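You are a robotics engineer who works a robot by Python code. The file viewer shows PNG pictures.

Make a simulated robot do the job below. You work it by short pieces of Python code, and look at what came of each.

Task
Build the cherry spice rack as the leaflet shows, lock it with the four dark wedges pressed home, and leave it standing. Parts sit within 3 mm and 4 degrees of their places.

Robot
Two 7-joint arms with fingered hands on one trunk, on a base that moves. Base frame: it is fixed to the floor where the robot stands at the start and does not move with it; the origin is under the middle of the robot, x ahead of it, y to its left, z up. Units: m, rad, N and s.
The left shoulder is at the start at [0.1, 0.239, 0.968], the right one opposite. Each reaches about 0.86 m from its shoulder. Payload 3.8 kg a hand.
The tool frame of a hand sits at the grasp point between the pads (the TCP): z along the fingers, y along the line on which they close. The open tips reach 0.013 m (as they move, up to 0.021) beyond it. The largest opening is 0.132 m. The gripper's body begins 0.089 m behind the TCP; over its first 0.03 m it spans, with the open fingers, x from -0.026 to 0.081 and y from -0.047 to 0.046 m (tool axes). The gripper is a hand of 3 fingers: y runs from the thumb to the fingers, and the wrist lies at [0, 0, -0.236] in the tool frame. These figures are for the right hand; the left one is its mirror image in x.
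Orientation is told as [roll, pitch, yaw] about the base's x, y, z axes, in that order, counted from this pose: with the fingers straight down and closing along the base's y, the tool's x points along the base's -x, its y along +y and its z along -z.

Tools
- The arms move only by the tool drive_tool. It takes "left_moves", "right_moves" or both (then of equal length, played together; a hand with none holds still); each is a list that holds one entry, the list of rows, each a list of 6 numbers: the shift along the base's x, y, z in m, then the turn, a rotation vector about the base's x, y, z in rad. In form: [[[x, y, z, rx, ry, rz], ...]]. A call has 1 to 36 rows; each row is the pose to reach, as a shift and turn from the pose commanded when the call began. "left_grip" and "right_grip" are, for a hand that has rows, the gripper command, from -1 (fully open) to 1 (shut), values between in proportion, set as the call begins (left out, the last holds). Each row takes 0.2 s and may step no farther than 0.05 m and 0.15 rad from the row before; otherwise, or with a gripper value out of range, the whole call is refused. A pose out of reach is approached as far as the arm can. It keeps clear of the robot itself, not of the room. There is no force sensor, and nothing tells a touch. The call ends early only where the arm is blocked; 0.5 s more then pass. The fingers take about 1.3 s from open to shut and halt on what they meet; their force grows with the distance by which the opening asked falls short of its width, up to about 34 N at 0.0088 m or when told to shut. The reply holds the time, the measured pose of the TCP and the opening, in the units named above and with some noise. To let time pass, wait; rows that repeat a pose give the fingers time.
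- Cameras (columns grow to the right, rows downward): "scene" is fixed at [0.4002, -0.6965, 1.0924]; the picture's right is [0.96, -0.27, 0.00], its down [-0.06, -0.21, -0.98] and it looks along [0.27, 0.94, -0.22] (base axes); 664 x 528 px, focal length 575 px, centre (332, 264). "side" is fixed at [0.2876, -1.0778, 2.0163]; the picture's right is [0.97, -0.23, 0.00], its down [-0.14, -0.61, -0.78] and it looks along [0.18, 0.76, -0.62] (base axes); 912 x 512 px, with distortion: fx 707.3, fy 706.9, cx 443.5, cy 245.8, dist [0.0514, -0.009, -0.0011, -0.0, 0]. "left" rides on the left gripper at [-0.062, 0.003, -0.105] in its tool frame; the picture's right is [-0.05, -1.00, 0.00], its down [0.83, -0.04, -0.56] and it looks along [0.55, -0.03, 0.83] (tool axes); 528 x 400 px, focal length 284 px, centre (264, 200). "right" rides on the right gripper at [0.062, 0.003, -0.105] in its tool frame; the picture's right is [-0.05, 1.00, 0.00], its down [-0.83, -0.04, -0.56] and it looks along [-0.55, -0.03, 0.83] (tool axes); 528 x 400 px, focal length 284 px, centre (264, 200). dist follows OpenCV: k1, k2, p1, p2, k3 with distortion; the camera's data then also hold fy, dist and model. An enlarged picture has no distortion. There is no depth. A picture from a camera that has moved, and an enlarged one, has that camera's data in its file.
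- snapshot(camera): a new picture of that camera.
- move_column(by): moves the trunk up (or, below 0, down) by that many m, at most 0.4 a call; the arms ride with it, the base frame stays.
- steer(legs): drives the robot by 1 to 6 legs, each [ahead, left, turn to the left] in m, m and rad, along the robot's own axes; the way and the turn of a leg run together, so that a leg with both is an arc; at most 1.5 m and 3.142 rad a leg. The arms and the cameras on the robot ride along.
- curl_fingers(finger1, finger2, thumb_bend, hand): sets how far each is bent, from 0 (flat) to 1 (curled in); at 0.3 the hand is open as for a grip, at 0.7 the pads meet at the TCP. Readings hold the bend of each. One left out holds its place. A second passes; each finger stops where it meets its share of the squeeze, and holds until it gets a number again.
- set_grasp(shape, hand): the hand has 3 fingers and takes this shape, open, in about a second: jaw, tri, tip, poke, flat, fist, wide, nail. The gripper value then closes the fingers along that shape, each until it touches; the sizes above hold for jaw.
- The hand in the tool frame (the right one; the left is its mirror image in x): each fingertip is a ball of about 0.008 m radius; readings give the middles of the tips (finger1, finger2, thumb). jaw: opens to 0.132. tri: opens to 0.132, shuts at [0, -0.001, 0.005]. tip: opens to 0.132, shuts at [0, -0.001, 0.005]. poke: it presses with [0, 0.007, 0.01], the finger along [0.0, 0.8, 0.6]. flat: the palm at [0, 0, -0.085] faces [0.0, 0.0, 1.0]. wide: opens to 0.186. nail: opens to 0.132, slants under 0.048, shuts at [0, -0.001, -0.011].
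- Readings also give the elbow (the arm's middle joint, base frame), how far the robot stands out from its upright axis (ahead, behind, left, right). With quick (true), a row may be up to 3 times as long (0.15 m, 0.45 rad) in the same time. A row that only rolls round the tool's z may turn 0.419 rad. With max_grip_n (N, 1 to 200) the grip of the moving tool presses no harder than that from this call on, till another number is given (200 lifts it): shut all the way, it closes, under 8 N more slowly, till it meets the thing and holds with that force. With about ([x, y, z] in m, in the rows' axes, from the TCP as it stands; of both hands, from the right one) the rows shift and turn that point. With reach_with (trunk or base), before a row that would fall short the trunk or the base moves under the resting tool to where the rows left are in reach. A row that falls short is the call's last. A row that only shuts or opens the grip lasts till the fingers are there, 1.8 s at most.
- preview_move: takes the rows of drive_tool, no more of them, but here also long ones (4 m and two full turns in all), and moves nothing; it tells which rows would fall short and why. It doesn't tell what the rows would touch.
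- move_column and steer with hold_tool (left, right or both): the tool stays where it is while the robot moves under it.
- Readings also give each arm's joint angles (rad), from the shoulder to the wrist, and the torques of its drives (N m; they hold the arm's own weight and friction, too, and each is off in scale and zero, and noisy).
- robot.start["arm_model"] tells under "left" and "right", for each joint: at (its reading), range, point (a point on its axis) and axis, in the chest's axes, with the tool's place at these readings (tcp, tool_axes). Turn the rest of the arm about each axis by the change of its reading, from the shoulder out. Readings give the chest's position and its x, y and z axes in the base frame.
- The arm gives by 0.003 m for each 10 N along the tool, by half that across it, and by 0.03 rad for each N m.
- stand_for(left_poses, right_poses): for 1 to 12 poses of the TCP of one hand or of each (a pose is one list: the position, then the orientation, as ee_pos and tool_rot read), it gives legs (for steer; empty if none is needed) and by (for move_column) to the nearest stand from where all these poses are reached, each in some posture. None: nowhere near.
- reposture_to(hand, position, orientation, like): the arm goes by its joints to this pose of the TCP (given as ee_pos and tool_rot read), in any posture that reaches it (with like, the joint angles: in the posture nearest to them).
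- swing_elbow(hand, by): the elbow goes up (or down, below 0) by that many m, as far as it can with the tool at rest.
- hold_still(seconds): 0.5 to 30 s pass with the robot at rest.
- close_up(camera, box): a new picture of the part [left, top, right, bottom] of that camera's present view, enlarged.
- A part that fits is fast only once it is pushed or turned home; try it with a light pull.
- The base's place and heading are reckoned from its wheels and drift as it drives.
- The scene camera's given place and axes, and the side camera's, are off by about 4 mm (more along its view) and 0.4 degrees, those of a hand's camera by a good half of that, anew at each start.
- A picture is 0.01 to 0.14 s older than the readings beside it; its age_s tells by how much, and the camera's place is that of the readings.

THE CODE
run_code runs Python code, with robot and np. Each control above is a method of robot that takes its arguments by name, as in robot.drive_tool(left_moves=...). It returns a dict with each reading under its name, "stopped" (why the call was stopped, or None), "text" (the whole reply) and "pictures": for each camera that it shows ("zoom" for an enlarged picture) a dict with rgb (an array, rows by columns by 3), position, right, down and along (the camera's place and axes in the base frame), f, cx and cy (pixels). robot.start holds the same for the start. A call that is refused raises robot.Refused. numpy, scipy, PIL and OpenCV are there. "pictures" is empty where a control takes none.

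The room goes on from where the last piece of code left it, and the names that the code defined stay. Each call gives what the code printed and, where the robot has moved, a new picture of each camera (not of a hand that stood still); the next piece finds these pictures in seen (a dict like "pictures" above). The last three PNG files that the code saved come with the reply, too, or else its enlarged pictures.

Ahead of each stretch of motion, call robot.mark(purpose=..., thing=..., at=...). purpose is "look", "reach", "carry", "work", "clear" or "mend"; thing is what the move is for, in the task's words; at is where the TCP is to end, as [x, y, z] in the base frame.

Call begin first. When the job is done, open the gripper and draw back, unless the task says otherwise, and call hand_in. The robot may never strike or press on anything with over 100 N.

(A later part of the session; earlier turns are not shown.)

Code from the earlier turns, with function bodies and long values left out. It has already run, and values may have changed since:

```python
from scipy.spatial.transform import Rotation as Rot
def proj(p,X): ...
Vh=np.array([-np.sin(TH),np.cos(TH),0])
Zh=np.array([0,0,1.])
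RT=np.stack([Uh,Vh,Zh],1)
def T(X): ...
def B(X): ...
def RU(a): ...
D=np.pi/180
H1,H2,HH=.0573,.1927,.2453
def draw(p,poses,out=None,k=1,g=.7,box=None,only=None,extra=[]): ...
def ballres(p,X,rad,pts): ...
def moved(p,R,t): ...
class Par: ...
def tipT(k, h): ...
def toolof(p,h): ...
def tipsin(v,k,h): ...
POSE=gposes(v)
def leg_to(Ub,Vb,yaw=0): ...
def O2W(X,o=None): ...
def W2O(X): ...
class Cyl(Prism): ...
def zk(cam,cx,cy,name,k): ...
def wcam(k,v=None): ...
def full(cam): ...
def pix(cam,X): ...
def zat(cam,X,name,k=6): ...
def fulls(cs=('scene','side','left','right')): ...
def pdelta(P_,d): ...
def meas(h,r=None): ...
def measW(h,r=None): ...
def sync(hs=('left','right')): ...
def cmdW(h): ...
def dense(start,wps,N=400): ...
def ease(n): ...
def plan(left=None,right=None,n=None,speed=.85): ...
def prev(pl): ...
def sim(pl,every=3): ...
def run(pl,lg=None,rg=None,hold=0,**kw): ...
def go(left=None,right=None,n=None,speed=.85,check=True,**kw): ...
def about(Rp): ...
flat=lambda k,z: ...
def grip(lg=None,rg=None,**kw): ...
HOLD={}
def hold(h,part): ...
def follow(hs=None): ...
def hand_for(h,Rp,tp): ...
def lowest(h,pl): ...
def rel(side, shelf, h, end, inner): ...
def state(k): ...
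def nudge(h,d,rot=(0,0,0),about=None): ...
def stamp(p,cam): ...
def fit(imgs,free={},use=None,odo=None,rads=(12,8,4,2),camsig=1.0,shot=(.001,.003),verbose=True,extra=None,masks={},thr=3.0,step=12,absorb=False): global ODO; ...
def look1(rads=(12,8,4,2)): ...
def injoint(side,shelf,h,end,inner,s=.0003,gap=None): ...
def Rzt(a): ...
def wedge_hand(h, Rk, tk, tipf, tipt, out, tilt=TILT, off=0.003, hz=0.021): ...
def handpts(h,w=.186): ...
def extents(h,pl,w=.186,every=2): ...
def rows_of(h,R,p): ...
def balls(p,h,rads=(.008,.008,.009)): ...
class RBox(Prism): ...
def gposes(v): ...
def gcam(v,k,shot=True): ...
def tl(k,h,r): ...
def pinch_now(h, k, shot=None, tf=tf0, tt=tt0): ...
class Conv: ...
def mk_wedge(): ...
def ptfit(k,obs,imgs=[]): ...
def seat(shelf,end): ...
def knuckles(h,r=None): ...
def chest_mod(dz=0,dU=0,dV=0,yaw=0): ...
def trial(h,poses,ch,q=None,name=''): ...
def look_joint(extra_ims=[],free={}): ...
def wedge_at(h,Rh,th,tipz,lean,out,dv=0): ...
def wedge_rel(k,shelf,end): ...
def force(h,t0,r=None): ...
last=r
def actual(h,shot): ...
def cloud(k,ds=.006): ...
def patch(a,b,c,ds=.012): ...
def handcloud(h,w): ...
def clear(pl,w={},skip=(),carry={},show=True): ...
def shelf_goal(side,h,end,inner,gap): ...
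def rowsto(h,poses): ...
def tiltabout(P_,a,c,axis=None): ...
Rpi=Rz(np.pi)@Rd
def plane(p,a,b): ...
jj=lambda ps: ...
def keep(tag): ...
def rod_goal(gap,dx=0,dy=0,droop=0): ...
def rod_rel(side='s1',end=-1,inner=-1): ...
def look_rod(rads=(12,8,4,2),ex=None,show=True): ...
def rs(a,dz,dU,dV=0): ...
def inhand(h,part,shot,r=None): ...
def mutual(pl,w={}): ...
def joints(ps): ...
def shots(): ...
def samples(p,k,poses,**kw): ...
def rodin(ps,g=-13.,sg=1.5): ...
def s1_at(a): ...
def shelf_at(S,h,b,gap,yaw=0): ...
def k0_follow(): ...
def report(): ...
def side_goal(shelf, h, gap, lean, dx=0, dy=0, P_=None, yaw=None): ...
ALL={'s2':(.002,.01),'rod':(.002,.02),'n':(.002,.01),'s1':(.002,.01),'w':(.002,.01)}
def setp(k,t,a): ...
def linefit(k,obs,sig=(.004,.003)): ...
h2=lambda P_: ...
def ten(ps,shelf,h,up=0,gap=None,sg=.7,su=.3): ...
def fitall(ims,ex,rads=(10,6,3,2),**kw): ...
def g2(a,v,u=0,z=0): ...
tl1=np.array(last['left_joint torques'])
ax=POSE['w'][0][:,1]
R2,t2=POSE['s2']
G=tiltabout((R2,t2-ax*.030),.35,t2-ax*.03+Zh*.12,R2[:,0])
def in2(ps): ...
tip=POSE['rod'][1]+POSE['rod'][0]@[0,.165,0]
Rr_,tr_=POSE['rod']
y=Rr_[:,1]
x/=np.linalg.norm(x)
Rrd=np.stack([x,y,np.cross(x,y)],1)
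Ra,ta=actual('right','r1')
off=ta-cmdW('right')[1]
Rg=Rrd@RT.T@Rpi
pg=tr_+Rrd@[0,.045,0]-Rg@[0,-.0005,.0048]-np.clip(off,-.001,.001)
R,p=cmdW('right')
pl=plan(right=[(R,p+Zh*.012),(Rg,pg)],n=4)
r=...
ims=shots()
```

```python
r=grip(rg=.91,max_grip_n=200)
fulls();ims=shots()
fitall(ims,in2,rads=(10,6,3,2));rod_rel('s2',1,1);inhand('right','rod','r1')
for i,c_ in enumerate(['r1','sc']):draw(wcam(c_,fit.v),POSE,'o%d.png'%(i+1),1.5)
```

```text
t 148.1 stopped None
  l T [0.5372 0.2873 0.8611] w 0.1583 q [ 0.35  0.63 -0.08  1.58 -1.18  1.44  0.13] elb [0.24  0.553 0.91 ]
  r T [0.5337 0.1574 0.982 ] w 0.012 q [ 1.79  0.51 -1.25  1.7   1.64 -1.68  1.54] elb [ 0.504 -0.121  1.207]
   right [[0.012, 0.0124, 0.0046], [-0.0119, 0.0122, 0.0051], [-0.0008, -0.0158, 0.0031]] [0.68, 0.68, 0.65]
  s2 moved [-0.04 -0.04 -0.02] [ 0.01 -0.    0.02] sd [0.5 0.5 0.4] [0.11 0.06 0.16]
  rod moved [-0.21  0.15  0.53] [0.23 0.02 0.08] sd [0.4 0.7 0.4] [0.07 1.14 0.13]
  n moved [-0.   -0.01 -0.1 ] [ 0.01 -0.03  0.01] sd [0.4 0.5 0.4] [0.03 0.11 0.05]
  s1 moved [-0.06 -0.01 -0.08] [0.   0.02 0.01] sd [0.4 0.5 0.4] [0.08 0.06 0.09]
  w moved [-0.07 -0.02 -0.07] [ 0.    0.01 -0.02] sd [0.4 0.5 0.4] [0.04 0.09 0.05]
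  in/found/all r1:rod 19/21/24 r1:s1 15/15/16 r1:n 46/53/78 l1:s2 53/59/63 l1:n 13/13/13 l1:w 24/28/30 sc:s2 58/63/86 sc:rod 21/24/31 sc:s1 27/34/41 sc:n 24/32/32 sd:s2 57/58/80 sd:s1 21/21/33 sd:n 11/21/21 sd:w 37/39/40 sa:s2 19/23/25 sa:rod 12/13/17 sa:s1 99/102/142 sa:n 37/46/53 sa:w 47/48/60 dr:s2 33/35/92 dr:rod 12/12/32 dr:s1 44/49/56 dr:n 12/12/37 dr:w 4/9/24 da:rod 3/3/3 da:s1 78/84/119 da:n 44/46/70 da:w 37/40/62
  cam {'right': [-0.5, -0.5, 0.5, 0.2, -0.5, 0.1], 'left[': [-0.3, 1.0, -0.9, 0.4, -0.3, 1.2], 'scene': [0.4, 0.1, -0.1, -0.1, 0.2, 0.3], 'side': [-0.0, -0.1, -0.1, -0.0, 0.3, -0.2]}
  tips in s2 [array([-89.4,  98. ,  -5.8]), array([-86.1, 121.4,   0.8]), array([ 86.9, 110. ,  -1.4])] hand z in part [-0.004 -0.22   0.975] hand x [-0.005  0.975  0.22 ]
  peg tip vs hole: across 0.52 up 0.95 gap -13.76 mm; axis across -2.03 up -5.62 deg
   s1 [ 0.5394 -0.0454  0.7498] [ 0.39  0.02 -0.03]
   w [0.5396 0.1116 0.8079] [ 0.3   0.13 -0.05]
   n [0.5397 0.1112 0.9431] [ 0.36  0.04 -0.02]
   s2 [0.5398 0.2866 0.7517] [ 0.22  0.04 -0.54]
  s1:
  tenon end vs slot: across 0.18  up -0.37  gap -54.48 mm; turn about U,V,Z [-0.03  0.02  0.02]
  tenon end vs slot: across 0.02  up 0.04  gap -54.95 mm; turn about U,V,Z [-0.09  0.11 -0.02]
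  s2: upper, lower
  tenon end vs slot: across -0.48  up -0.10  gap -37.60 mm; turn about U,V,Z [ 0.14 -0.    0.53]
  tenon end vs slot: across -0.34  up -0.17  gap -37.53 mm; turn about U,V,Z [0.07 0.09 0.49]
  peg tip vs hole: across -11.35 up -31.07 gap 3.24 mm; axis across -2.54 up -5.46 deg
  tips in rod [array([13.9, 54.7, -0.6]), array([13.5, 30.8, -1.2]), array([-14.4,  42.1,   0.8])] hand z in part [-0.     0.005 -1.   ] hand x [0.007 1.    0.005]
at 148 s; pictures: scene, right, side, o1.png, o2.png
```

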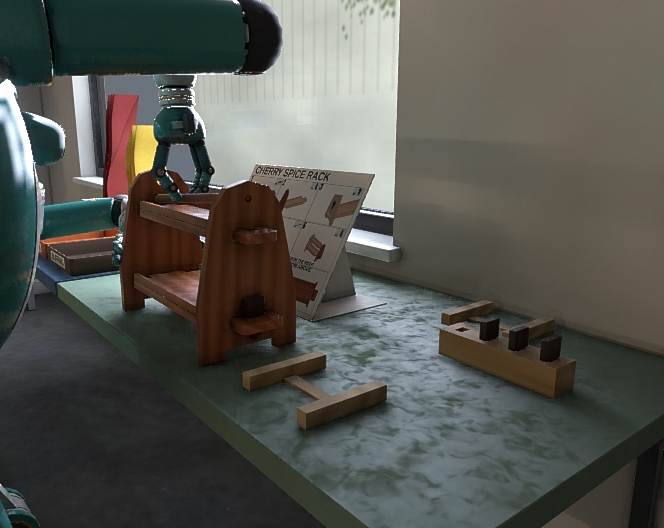

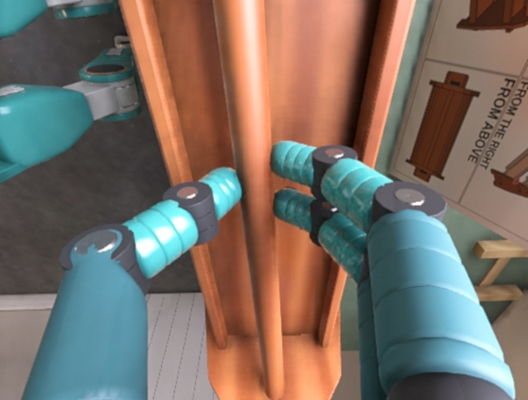

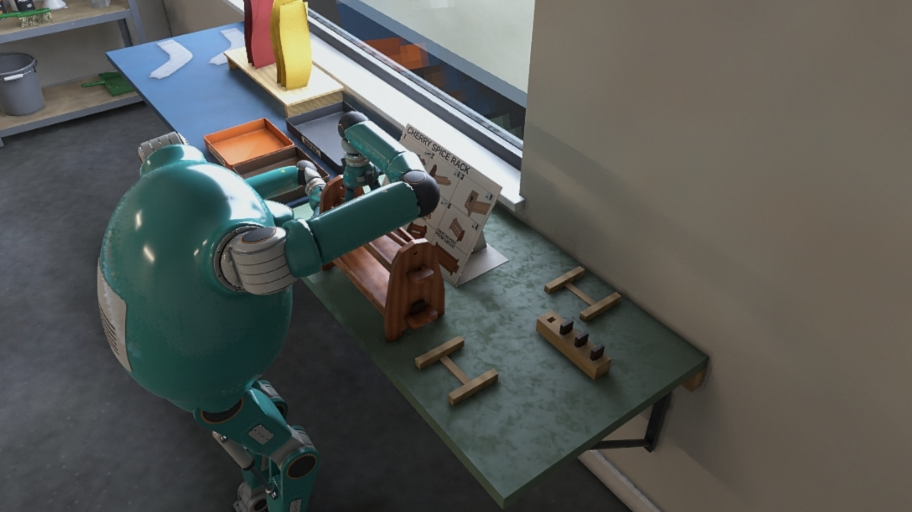

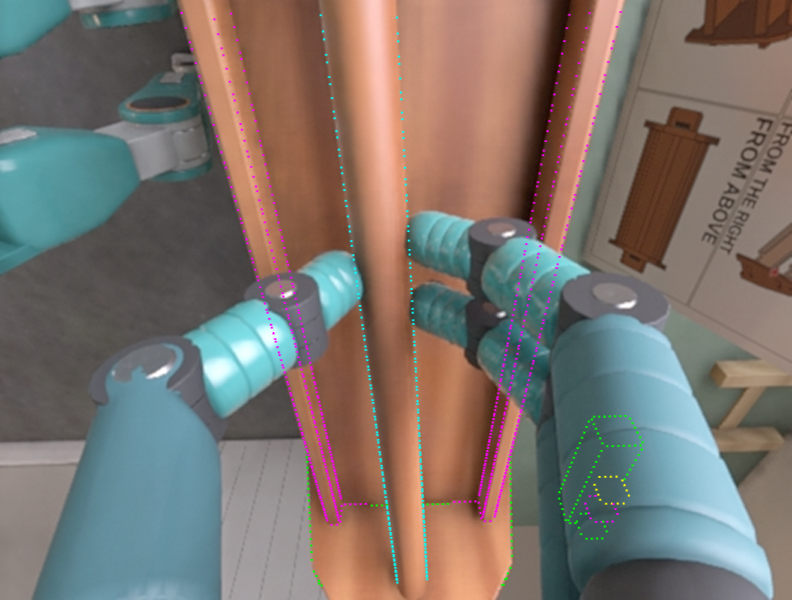

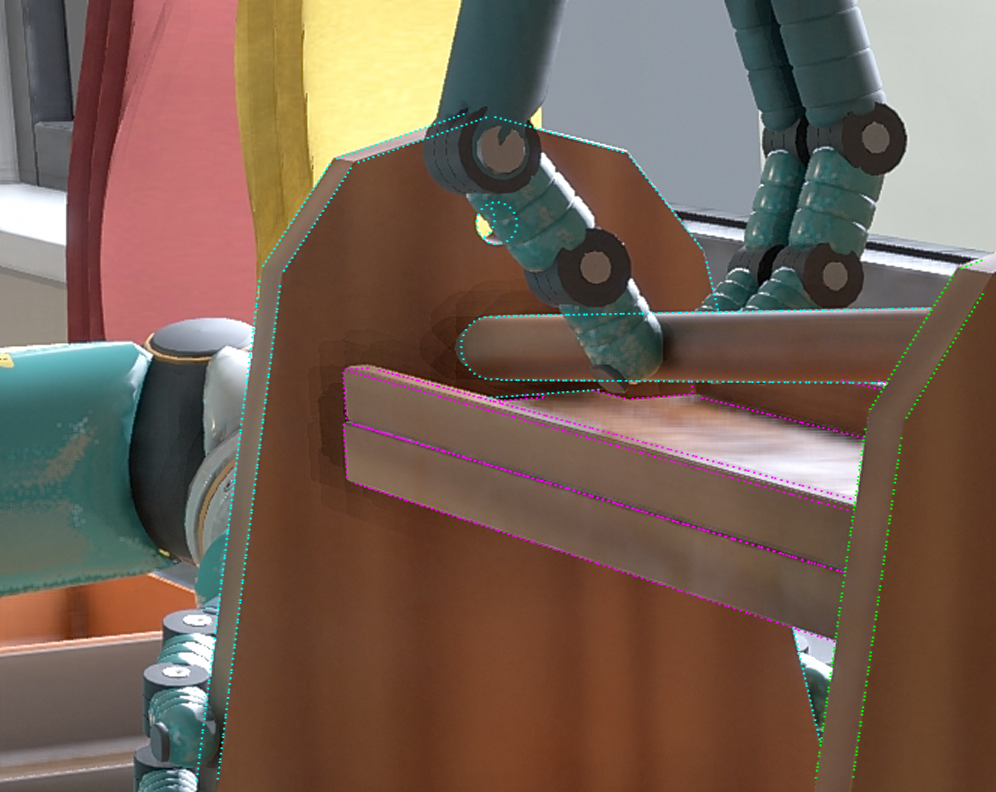

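```python
hold('right','rod');hold('left','s2')
def rod_between(gap1=-14.5,d2=(0,0)):
    a=POSE['s1'][1]+POSE['s1'][0]@[0,HH,-.0075];b=POSE['s2'][1]+POSE['s2'][0]@[d2[0]*1e-3,HH+d2[1]*1e-3,.0075];y=(b-a)/np.linalg.norm(b-a)
    Rr_=POSE['rod'][0];Rg=Rot.from_rotvec(np.cross(Rr_[:,1],y)).as_matrix()@Rr_;return Rg,a+y*(.165+gap1*1e-3)
G=rod_between();pl=plan(right=[hand_for('right',*G)],n=4)
robot.mark(purpose='work',thing='rod to the second side\'s hole',at=W2O(hand_for('right',*G)[1]).tolist())
r=run(pl);follow(['right']);fulls();ims=shots();h2_=POSE['s2'][1]+POSE['s2'][0]@[0,HH,.0075];ims+=[zat('scene',h2_,'se',6)]
fitall(ims,in2,rads=(10,6,3,2));rod_rel('s2',1,1);inhand('right','rod','r1')
u=proj(wcam('se',fit.v),h2_)[0].astype(int);draw(wcam('se',fit.v),POSE,'o1.png',5,box=(u[0]-100,u[1]-70,u[0]+140,u[1]+80))
draw(wcam('dr',fit.v),POSE,'o2.png',1.5)
```

```text
t 149.4 stopped None
  l T [0.5383 0.289  0.8597] w 0.1583 q [ 0.35  0.63 -0.08  1.58 -1.18  1.44  0.13] elb [0.24  0.553 0.91 ]
  r T [0.5404 0.1566 1.    ] w 0.012 q [ 1.77  0.57 -1.19  1.73  1.66 -1.64  1.54] elb [ 0.502 -0.141  1.212]
   right lag mm [ 0.7  0.1 -1.7] deg [-0.17 -0.05  0.2 ]
  s2 moved [ 0.09 -0.02 -0.33] [ 0.06  0.05 -0.01] sd [0.5 0.5 0.4] [0.11 0.06 0.14]
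  rod moved [-0.34 -0.04 -0.53] [-0.04 -0.    0.2 ] sd [0.4 0.7 0.4] [0.06 1.15 0.07]
  n moved [ 0.18 -0.19 -0.25] [-0.05  0.02  0.01] sd [0.4 0.5 0.4] [0.03 0.09 0.04]
  s1 moved [ 0.22  0.22 -0.12] [ 0.14 -0.   -0.03] sd [0.4 0.5 0.4] [0.08 0.06 0.09]
  w moved [ 0.19  0.11 -0.19] [-0.05 -0.02  0.02] sd [0.4 0.5 0.4] [0.04 0.09 0.05]
  in/found/all r1:rod 18/21/24 r1:s1 15/17/18 r1:n 49/59/78 l1:s2 54/60/63 l1:n 13/13/13 l1:w 23/27/30 sc:s2 55/59/78 sc:rod 15/20/31 sc:s1 29/36/41 sc:n 25/33/33 sd:s2 58/60/80 sd:s1 21/21/33 sd:n 11/21/21 sd:w 39/40/40 sa:s2 17/22/26 sa:rod 9/11/18 sa:s1 99/101/142 sa:n 37/45/54 sa:w 45/47/60 dr:s2 31/32/89 dr:rod 14/14/33 dr:s1 41/46/54 dr:n 16/16/36 dr:w 2/7/24 da:s1 77/83/119 da:n 42/45/70 da:w 37/40/63 se:s2 67/73/87 se:rod 17/20/34 se:s1 15/15/17 se:n 29/37/37
  cam {'right': [-0.9, -0.3, 0.3, 1.1, -0.7, -0.2], 'left[': [-0.2, 0.9, -1.1, -0.7, 0.1, 0.6], 'scene': [0.4, 0.1, -0.0, -0.1, 0.2, 0.2], 'side': [0.0, -0.1, -0.2, 0.0, 0.3, -0.1]}
  tips in s2 [array([-89.4,  98.1,  -5.8]), array([-86.1, 121.5,   0.8]), array([ 86.8, 110.1,  -1.5])] hand z in part [-0.004 -0.219  0.976] hand x [-0.005  0.976  0.218]
  peg tip vs hole: across 0.03 up -0.23 gap -14.14 mm; axis across -0.20 up -0.25 deg
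   s1 [ 0.5396 -0.0451  0.7497] [ 0.53  0.01 -0.07]
   w [0.5398 0.1117 0.8077] [ 0.25  0.11 -0.03]
   n [0.5398 0.111  0.9429] [ 0.32  0.06 -0.01]
   s2 [0.5399 0.2866 0.7514] [ 0.28  0.09 -0.55]
  s1:
  tenon end vs slot: across 0.21  up -0.21  gap -54.40 mm; turn about U,V,Z [-0.22  0.05  0.06]
  tenon end vs slot: across 0.11  up 0.28  gap -54.91 mm; turn about U,V,Z [-0.29  0.09  0.04]
  s2: upper, lower
  tenon end vs slot: across -0.58  up -0.21  gap -37.63 mm; turn about U,V,Z [ 0.03 -0.03  0.54]
  tenon end vs slot: across -0.38  up -0.24  gap -37.71 mm; turn about U,V,Z [-0.04  0.02  0.52]
  peg tip vs hole: across -1.21 up -0.33 gap 1.95 mm; axis across -0.68 up -0.00 deg
  tips in rod [array([13.8, 54.5, -0.4]), array([13.4, 30.6, -1. ]), array([-14.5,  41.9,   1. ])] hand z in part [-0.001  0.003 -1.   ] hand x [0.005 1.    0.003]
at 149 s; pictures: scene, right, side, o1.png, o2.png
```

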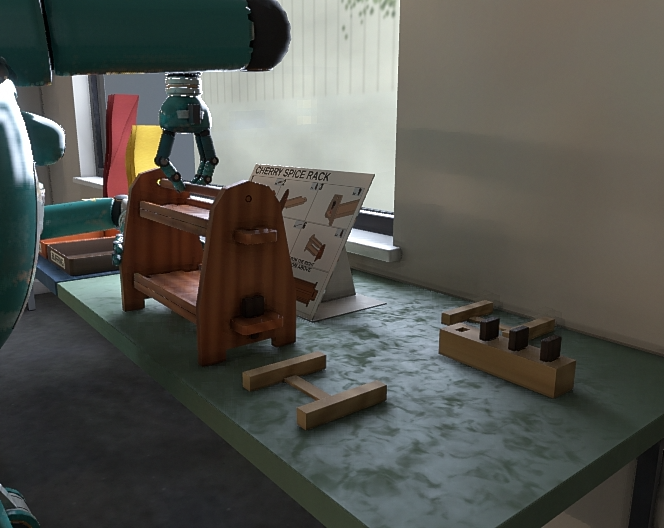

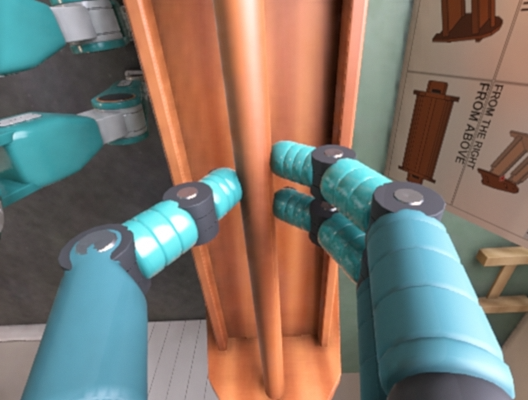

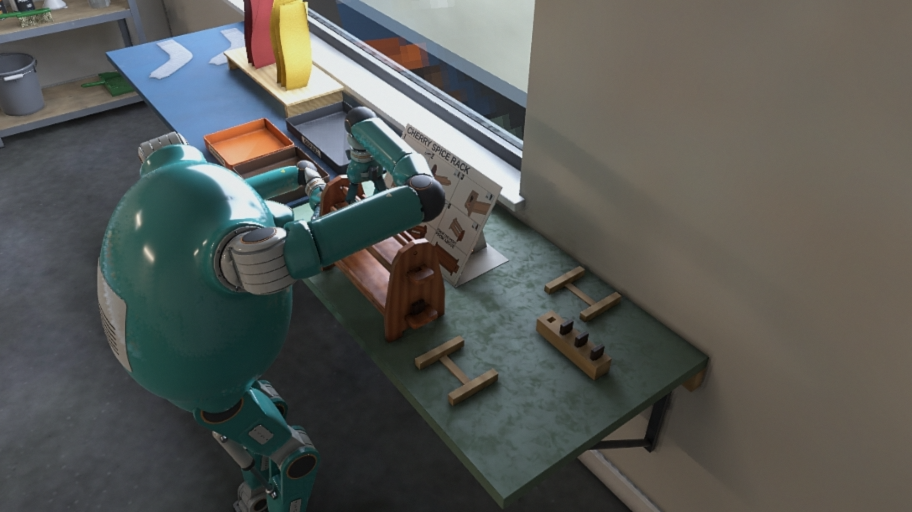

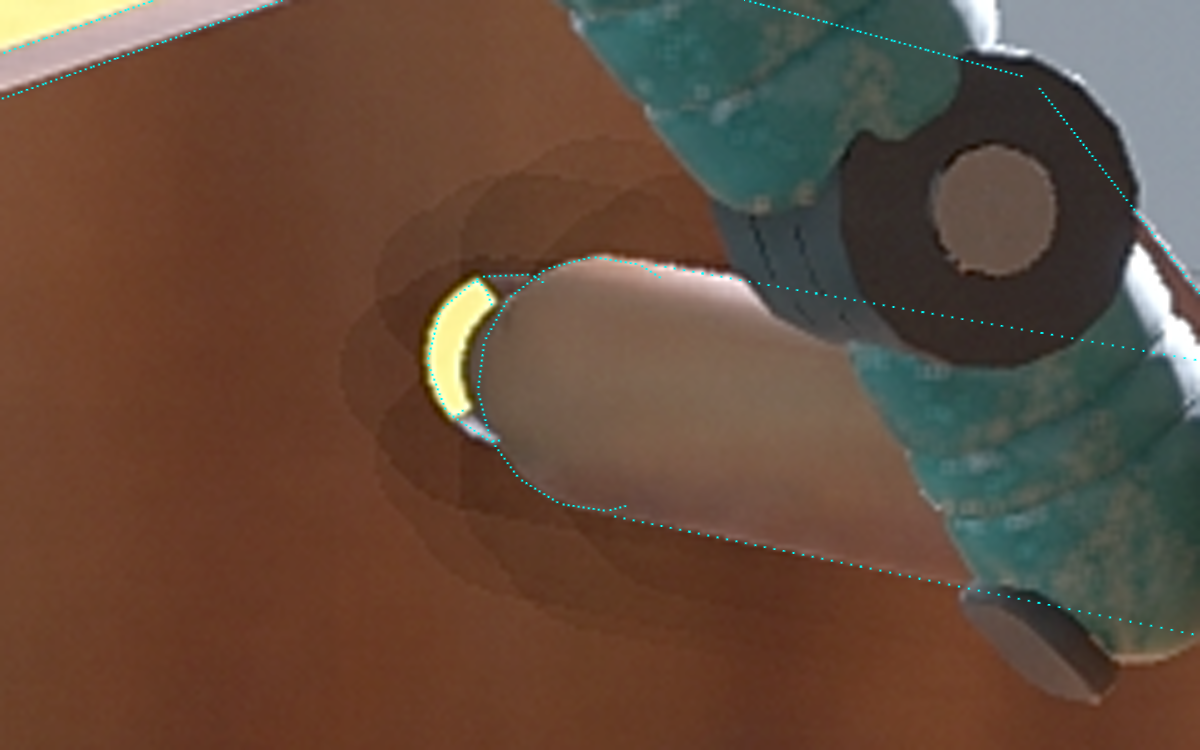

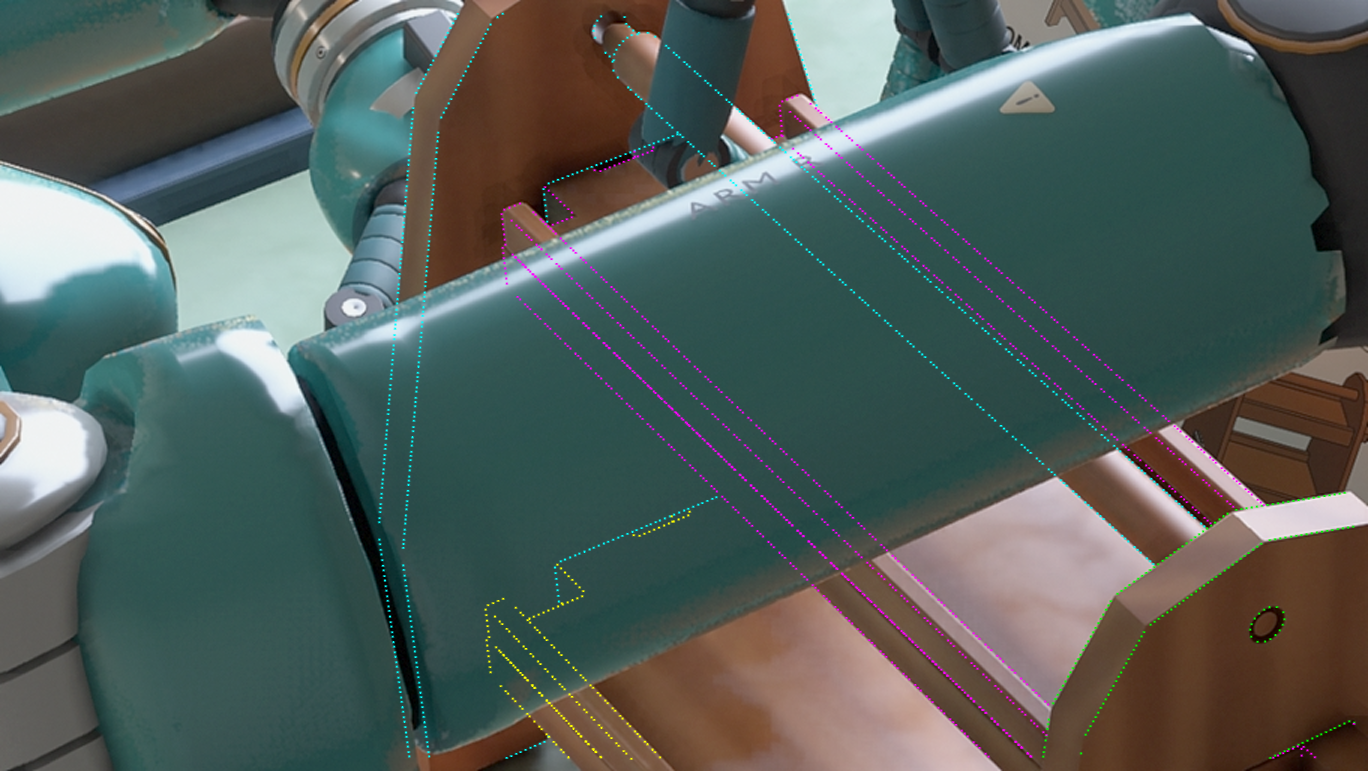

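```python
print(ALL)
fulls();ims=shots();print(ims)
report()
```

```text
{'s2': (0.002, 0.01), 'rod': (0.002, 0.02), 'n': (0.002, 0.01), 's1': (0.002, 0.01), 'w': (0.002, 0.01)}
['r1', 'l1', 'l2', 'sc', 'sd', 'sa', 'dr', 'da']
  tips in s2 [array([-89.4,  98.1,  -5.8]), array([-86.1, 121.5,   0.8]), array([ 86.8, 110.1,  -1.5])] hand z in part [-0.004 -0.219  0.976] hand x [-0.005  0.976  0.218]
  peg tip vs hole: across 0.03 up -0.23 gap -14.14 mm; axis across -0.20 up -0.25 deg
   s1 [ 0.5396 -0.0451  0.7497] [ 0.53  0.01 -0.07]
   w [0.5398 0.1117 0.8077] [ 0.25  0.11 -0.03]
   n [0.5398 0.111  0.9429] [ 0.32  0.06 -0.01]
   s2 [0.5399 0.2866 0.7514] [ 0.28  0.09 -0.55]
  s1:
  tenon end vs slot: across 0.21  up -0.21  gap -54.40 mm; turn about U,V,Z [-0.22  0.05  0.06]
  tenon end vs slot: across 0.11  up 0.28  gap -54.91 mm; turn about U,V,Z [-0.29  0.09  0.04]
  s2: upper, lower
  tenon end vs slot: across -0.58  up -0.21  gap -37.63 mm; turn about U,V,Z [ 0.03 -0.03  0.54]
  tenon end vs slot: across -0.38  up -0.24  gap -37.71 mm; turn about U,V,Z [-0.04  0.02  0.52]
at 149 s; pictures: 1016_zoom.png, 1017_zoom.png, 1018_zoom.png
```

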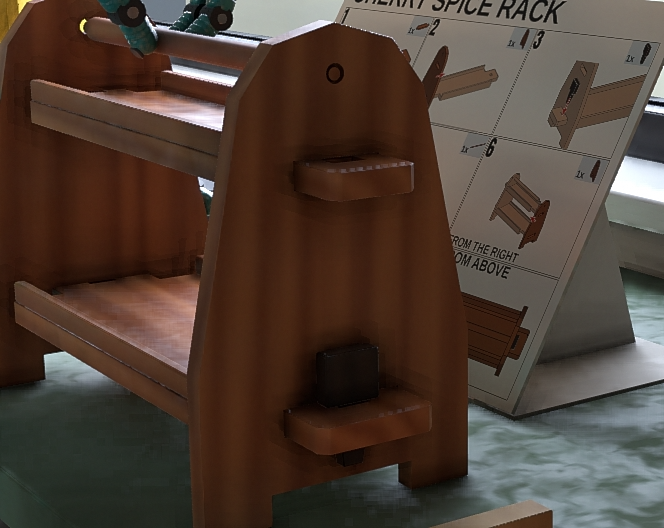

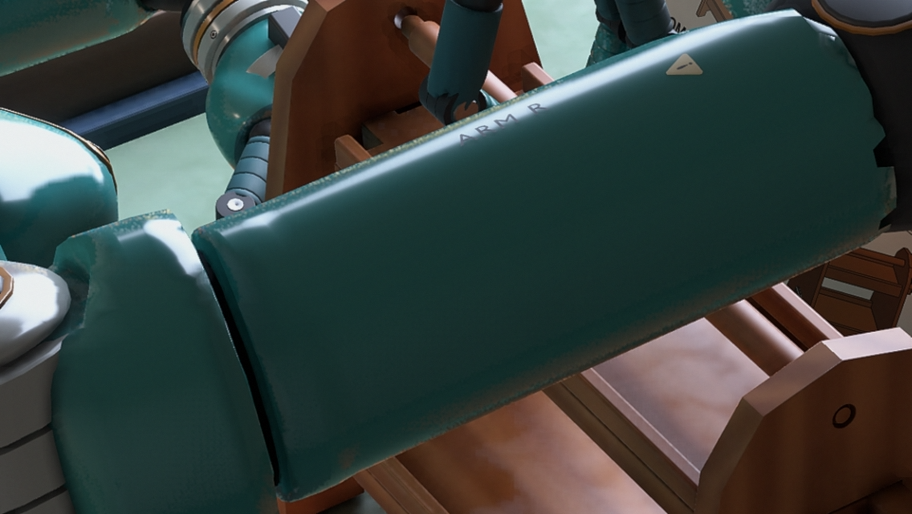

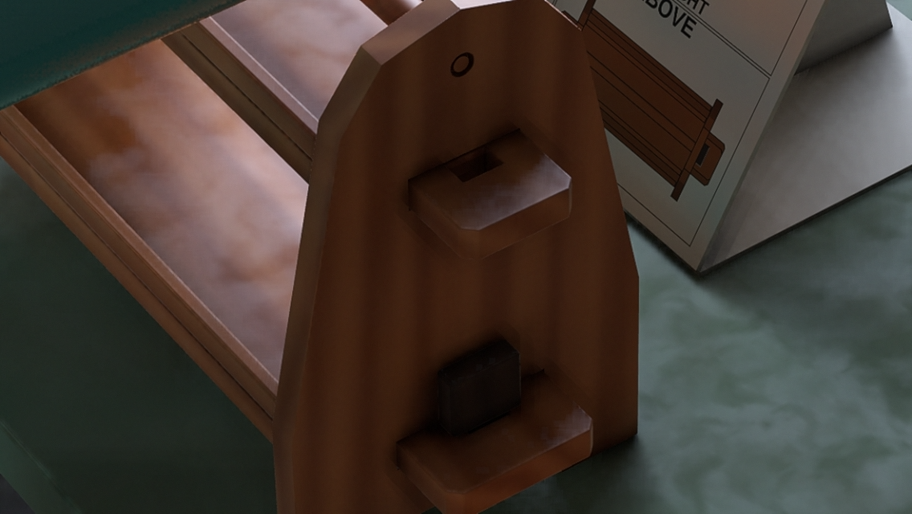

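```python
rod_rel('s2',1,1)
hold('left','s2');hold('right','rod')
print(T(cmdW('left')[1]),T(measW('left')[1]),T(cmdW('right')[1]),T(measW('right')[1]))
Rg,tg=rod_between(-14.3,(0,0))
Rh,ph=hand_for('right',Rg,tg);print('rod shift',T(ph-cmdW('right')[1])*1e3,T(Rot.from_matrix(Rh@cmdW('right')[0].T).as_rotvec())/D)
draw(wcam('l2'),POSE,'o1.png',1.6,.7,only=['s2','rod'])
draw(wcam('r1'),POSE,'o2.png',1.6,.7,only=['s2','rod','s1','n'])
draw(wcam('sc'),POSE,'o3.png',1.4,.7,only=['s2','rod','n'])
```

```text
peg tip vs hole: across -1.21 up -0.33 gap 1.95 mm; axis across -0.68 up -0.00 deg
[0.5405 0.2827 0.8596] [0.5406 0.285  0.8598] [0.5408 0.1524 1.0018] [0.5415 0.1525 1.0001]
rod shift [ 0.7526 -0.1698  0.315 ] [ 0.0055  0.0011 -0.2189]
at 149 s; pictures: o1.png, o2.png, o3.png
```

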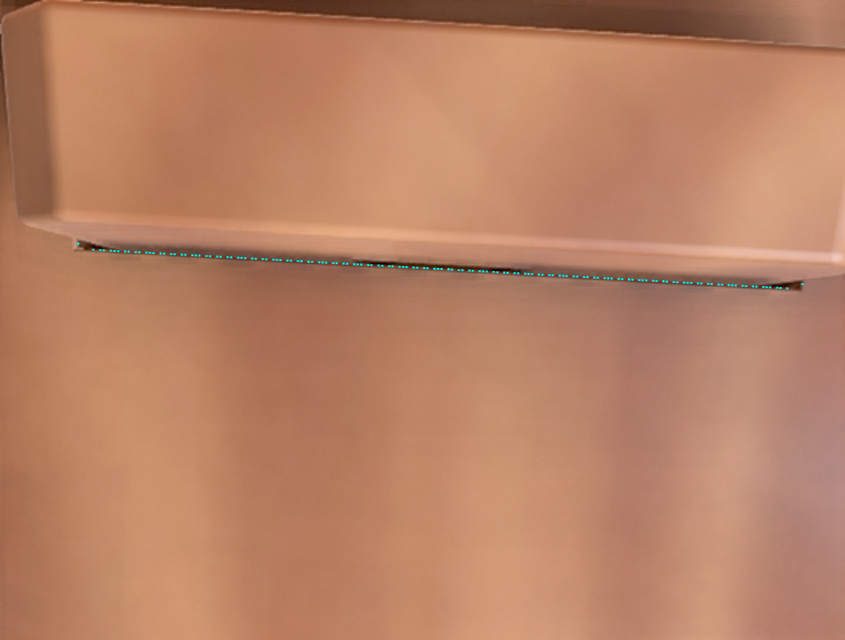

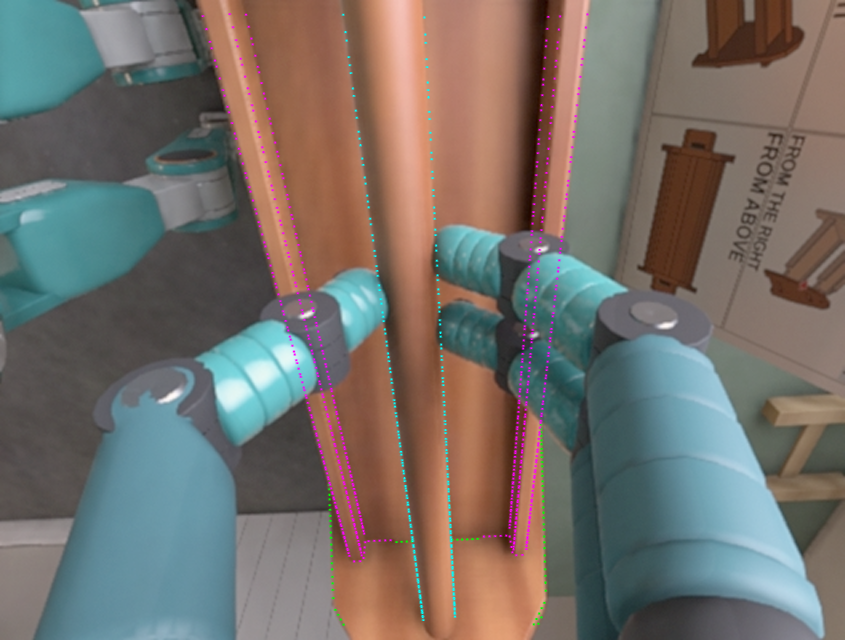

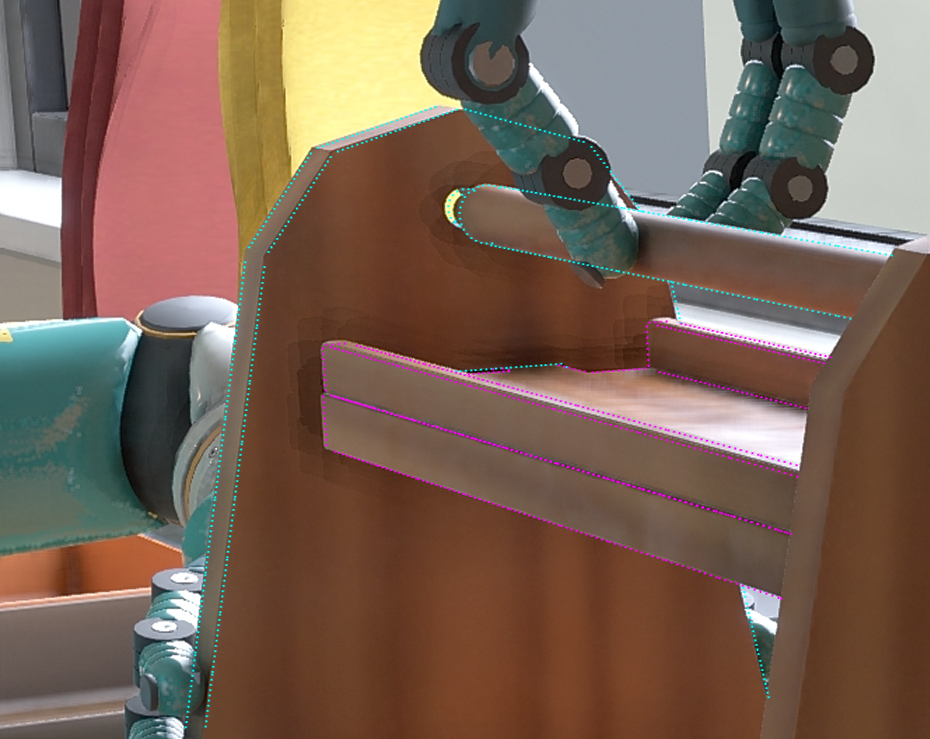

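```python
R2,t2=POSE['s2'];ax=POSE['w'][0][:,1]
Ls=[];Rs_=[]
c=t2+R2@[0,.12,0]
for d,y in[(0,0),(.0015,.1),(.0035,.2),(.0058,.3),(.008,.4)]:
    Rg2,tg2=tiltabout((R2,t2),y,c,Zh);Ls.append(hand_for('left',Rg2,tg2-ax*d));Rs_.append((Rh,ph))
pl={**rowsto('left',Ls),**rowsto('right',Rs_)}
tl0=np.array(last['left_joint torques']);tr0=np.array(last['right_joint torques'])
print(prev(pl))
robot.mark(purpose='work',thing='second side onto the tenons and the rod',at=list(map(float,pl['left'][1][-1])))
r=run(pl);force('left',tl0);force('right',tr0)
follow();fulls();ims=shots();fitall(ims,in2);rod_rel('s2',1,1)
draw(wcam('sc'),POSE,'o3.png',1.4,.7,only=['s2','rod','n']);draw(wcam('dr'),POSE,'o2.png',1.2,.7,only=['s2','rod','n','s1'])
```

```text
5 rows: every row is in reach
True
t 150.6 stopped None
  l T [0.5381 0.2809 0.8597] w 0.1582 q [ 0.34  0.62 -0.09  1.6  -1.2   1.41  0.14] elb [0.24  0.546 0.908]
  r T [0.541  0.1576 1.0005] w 0.0123 q [ 1.77  0.57 -1.19  1.73  1.66 -1.64  1.55] elb [ 0.499 -0.14   1.212]
   left lag mm [-0.2  2.1  0.2] deg [-0.11 -0.11  0.2 ]
   right lag mm [ 0.5  1.2 -1.5] deg [-0.41  0.06 -0.21]
  force by left hand ~ [-0.5 -1.3 -1.1]
  force by right hand ~ [-0.  -0.7  0.1]
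  s2 moved [0.34 0.36 0.26] [-0.05 -0.06  0.13] sd [0.5 0.5 0.4] [0.11 0.06 0.16]
  rod moved [-0.45  0.07  0.12] [ 0.1   0.   -0.07] sd [0.4 0.6 0.4] [0.07 1.15 0.07]
  n moved [-0.15 -1.38  0.2 ] [ 0.01 -0.07 -0.06] sd [0.4 0.5 0.4] [0.03 0.11 0.05]
  s1 moved [-0.29 -0.18  0.11] [ 0.34 -0.03  0.05] sd [0.4 0.5 0.4] [0.07 0.06 0.09]
  w moved [-0.14 -0.49  0.13] [ 0.02 -0.01 -0.06] sd [0.4 0.5 0.4] [0.04 0.09 0.05]
  in/found/all r1:rod 20/22/24 r1:s1 16/18/18 r1:n 49/57/78 l1:s2 54/58/63 l1:n 15/16/18 l1:w 21/25/28 sc:s2 54/61/76 sc:rod 21/21/31 sc:s1 32/38/43 sc:n 25/31/31 sd:s2 58/59/79 sd:s1 23/23/34 sd:n 11/21/21 sd:w 32/35/35 sa:s2 25/25/28 sa:rod 9/10/18 sa:s1 99/101/142 sa:n 37/47/54 sa:w 40/44/56 dr:s2 31/31/86 dr:rod 15/15/32 dr:s1 43/50/57 dr:n 16/16/36 dr:w 4/9/21 da:s1 84/89/122 da:n 43/45/70 da:w 39/40/62
  cam {'right': [-0.7, -0.5, 0.2, 1.4, -0.2, -1.3], 'left[': [0.2, 1.1, -0.9, -0.7, -0.0, 0.1], 'scene': [0.4, 0.2, -0.2, -0.0, 0.0, 0.2], 'side': [-0.1, -0.1, 0.1, -0.1, 0.3, -0.1]}
  tips in s2 [array([-89.2,  98.1,  -5.9]), array([-86. , 121.5,   0.7]), array([ 87. , 110.1,  -1.4])] hand z in part [-0.005 -0.22   0.975] hand x [-0.006  0.975  0.22 ]
  peg tip vs hole: across -0.24 up -0.18 gap -12.57 mm; axis across 0.14 up -0.49 deg
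   s1 [ 0.5393 -0.0453  0.7498] [ 0.88 -0.02 -0.01]
   w [0.5396 0.1112 0.8078] [ 0.27  0.09 -0.08]
   n [0.5397 0.1096 0.9431] [ 0.33 -0.01 -0.07]
   s2 [0.5402 0.2789 0.7516] [ 0.23  0.03 -0.02]
  s1:
  tenon end vs slot: across 0.17  up 0.15  gap -54.44 mm; turn about U,V,Z [-0.55  0.01 -0.06]
  tenon end vs slot: across 0.05  up 0.51  gap -54.87 mm; turn about U,V,Z [-0.61  0.11 -0.07]
  s2: upper, lower
  tenon end vs slot: across -0.36  up -0.20  gap -43.71 mm; turn about U,V,Z [ 0.1  -0.04 -0.06]
  tenon end vs slot: across -0.31  up -0.26  gap -44.81 mm; turn about U,V,Z [ 0.04  0.07 -0.07]
  peg tip vs hole: across -0.41 up 0.15 gap -5.39 mm; axis across 0.14 up 0.16 deg
at 151 s; pictures: scene, left, side, o3.png, o2.png
```

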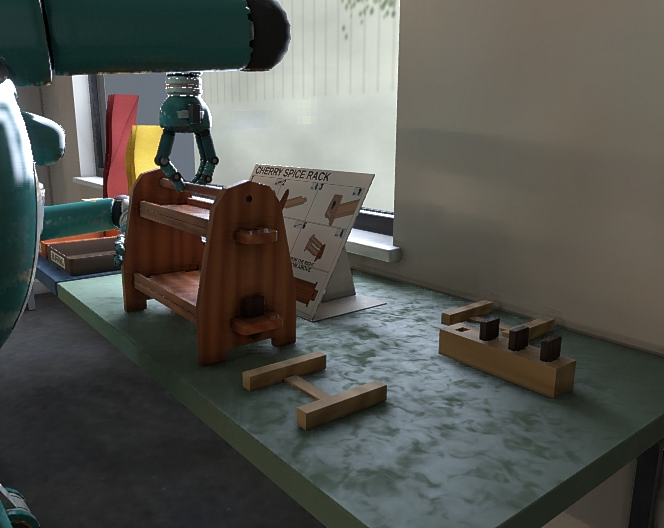

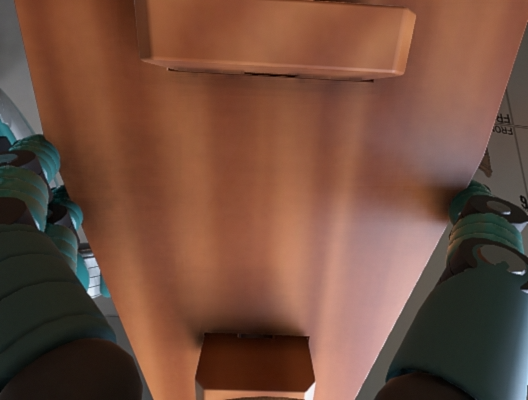

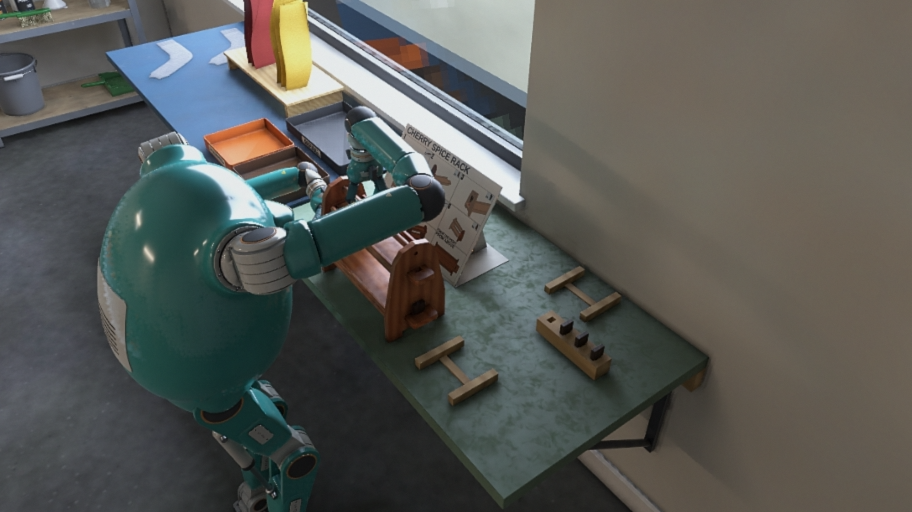

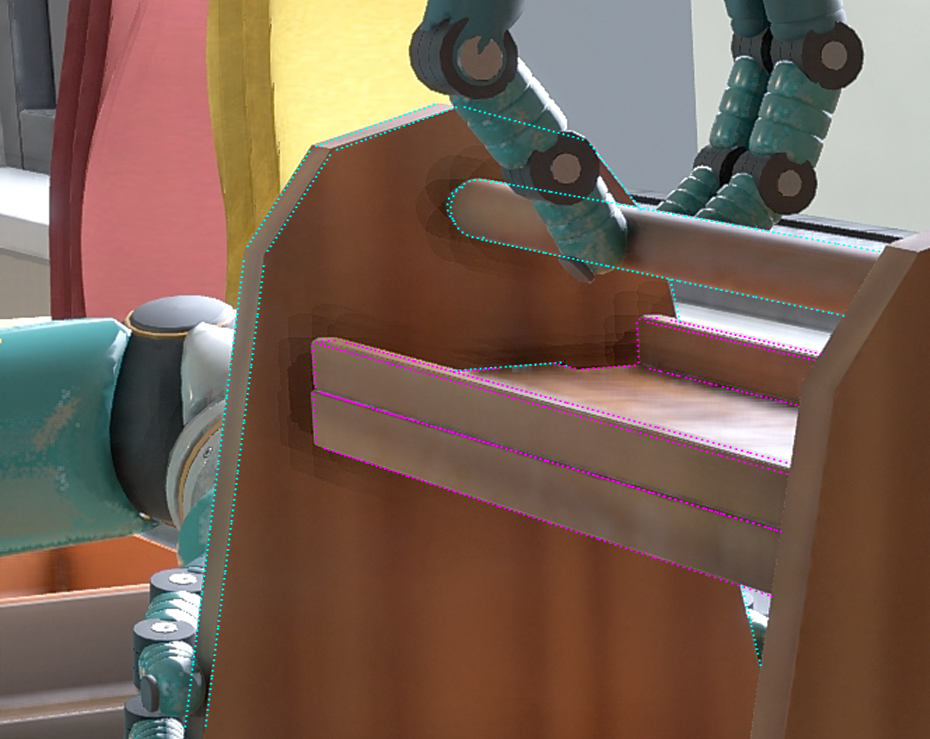

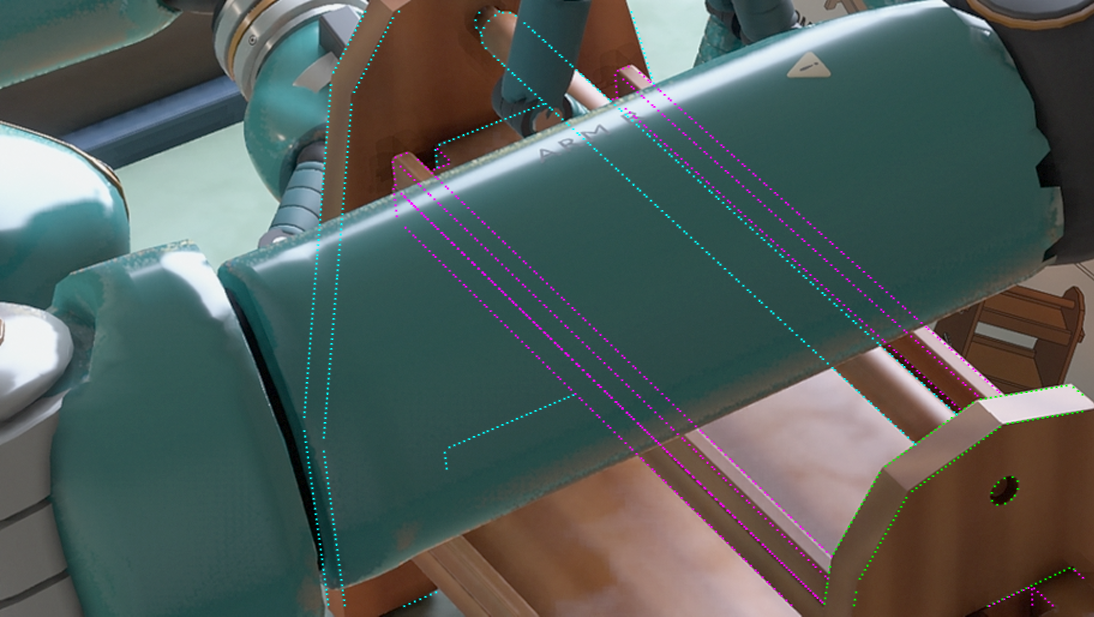

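```python
print(last['right_fingertips'],last['right_bend'])
print(T(cmdW('right')[0].T))
```

```text
[[0.012, 0.0124, 0.0046], [-0.0119, 0.0122, 0.0051], [-0.0008, -0.0158, 0.0031]] [0.68, 0.68, 0.65]
[[ 0.0097  0.9999  0.0121]
 [ 1.     -0.0097  0.0011]
 [ 0.0012  0.0121 -0.9999]]
at 151 s; pictures: none, as the robot has not moved
```

```python
R0,p0=cmdW('right');R1,t1=POSE['s1']
Rb=RU(65*D)@Rpi;tipb=np.array([.012,.0265,.005])
face=t1+R1@[0,.126,.0075];print(T(face))
pb=face-Vh*.008-Rb@tipb
print(T(pb))
W=[(R0,p0+Zh*.03),(RU(14*D)@Rpi,B([.535,.08,1.068])),(RU(36*D)@Rpi,B([.52,-.07,1.06])),(RU(55*D)@Rpi,B([.513,-.138,.97])),(Rb,B([.513,-.122,.895])),(Rb,pb-Vh*.003)]
Hs=dict(HOLD);HOLD.pop('right')
pl=plan(right=W);prev(pl);clear(pl,{'right':.037});mutual(pl,{'right':.037,'left':.16});sim(pl)
print(T(pl['right'][1]).round(3))
```

```text
[ 0.5393 -0.0548  0.8757]
[ 0.5128 -0.0724  0.8669]
15 rows: every row is in reach
   r hand 38n 62 81 88 68 36s1 21s1 26s1 32s1 42 25n 15n 29n 13s1 0s1
   r arm 166 186 204 214 218 221 226 238 242 246 237 217 175 159 154
   end q [ 0.47  1.27 -0.64  1.77  2.43 -0.98 -0.07] elb [ 0.26 -0.41  1.06] err 0.0000
   hand to hand [94, 100, 136, 175, 214, 252, 291, 327, 356, 378, 385, 380, 363, 338, 325]
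   r 0 [ 1.82  0.59 -1.21  1.73  1.7  -1.63  1.54] elb [ 0.5  -0.14  1.23] err 0.0000
   r 3 [ 1.74  0.98 -1.07  1.97  1.86 -1.48  1.4 ] elb [ 0.46 -0.26  1.24] err 0.0000
   r 6 [ 1.35  1.49 -0.86  2.1   2.1  -1.24  0.93] elb [ 0.34 -0.39  1.22] err 0.0000
   r 9 [ 0.8   1.72 -0.77  1.95  2.56 -1.04  0.13] elb [ 0.25 -0.42  1.22] err 0.0000
   r 12 [ 0.49  1.38 -0.68  1.73  2.58 -1.03 -0.19] elb [ 0.26 -0.42  1.1 ] err 0.0000
   r 14 [ 0.47  1.27 -0.64  1.77  2.43 -0.98 -0.07] elb [ 0.26 -0.41  1.06] err 0.0000
[[ 0.54   0.156  1.016]
 [ 0.54   0.153  1.041]
 [ 0.537  0.119  1.061]
 [ 0.534  0.08   1.068]
 [ 0.531  0.04   1.067]
 [ 0.527  0.001  1.066]
 [ 0.523 -0.039  1.063]
 [ 0.52  -0.076  1.057]
 [ 0.517 -0.106  1.032]
 [ 0.515 -0.127  0.998]
 [ 0.515 -0.134  0.96 ]
 [ 0.515 -0.127  0.92 ]
 [ 0.514 -0.11   0.885]
 [ 0.514 -0.085  0.871]
 [ 0.514 -0.072  0.867]]
at 151 s; pictures: scene, side
```

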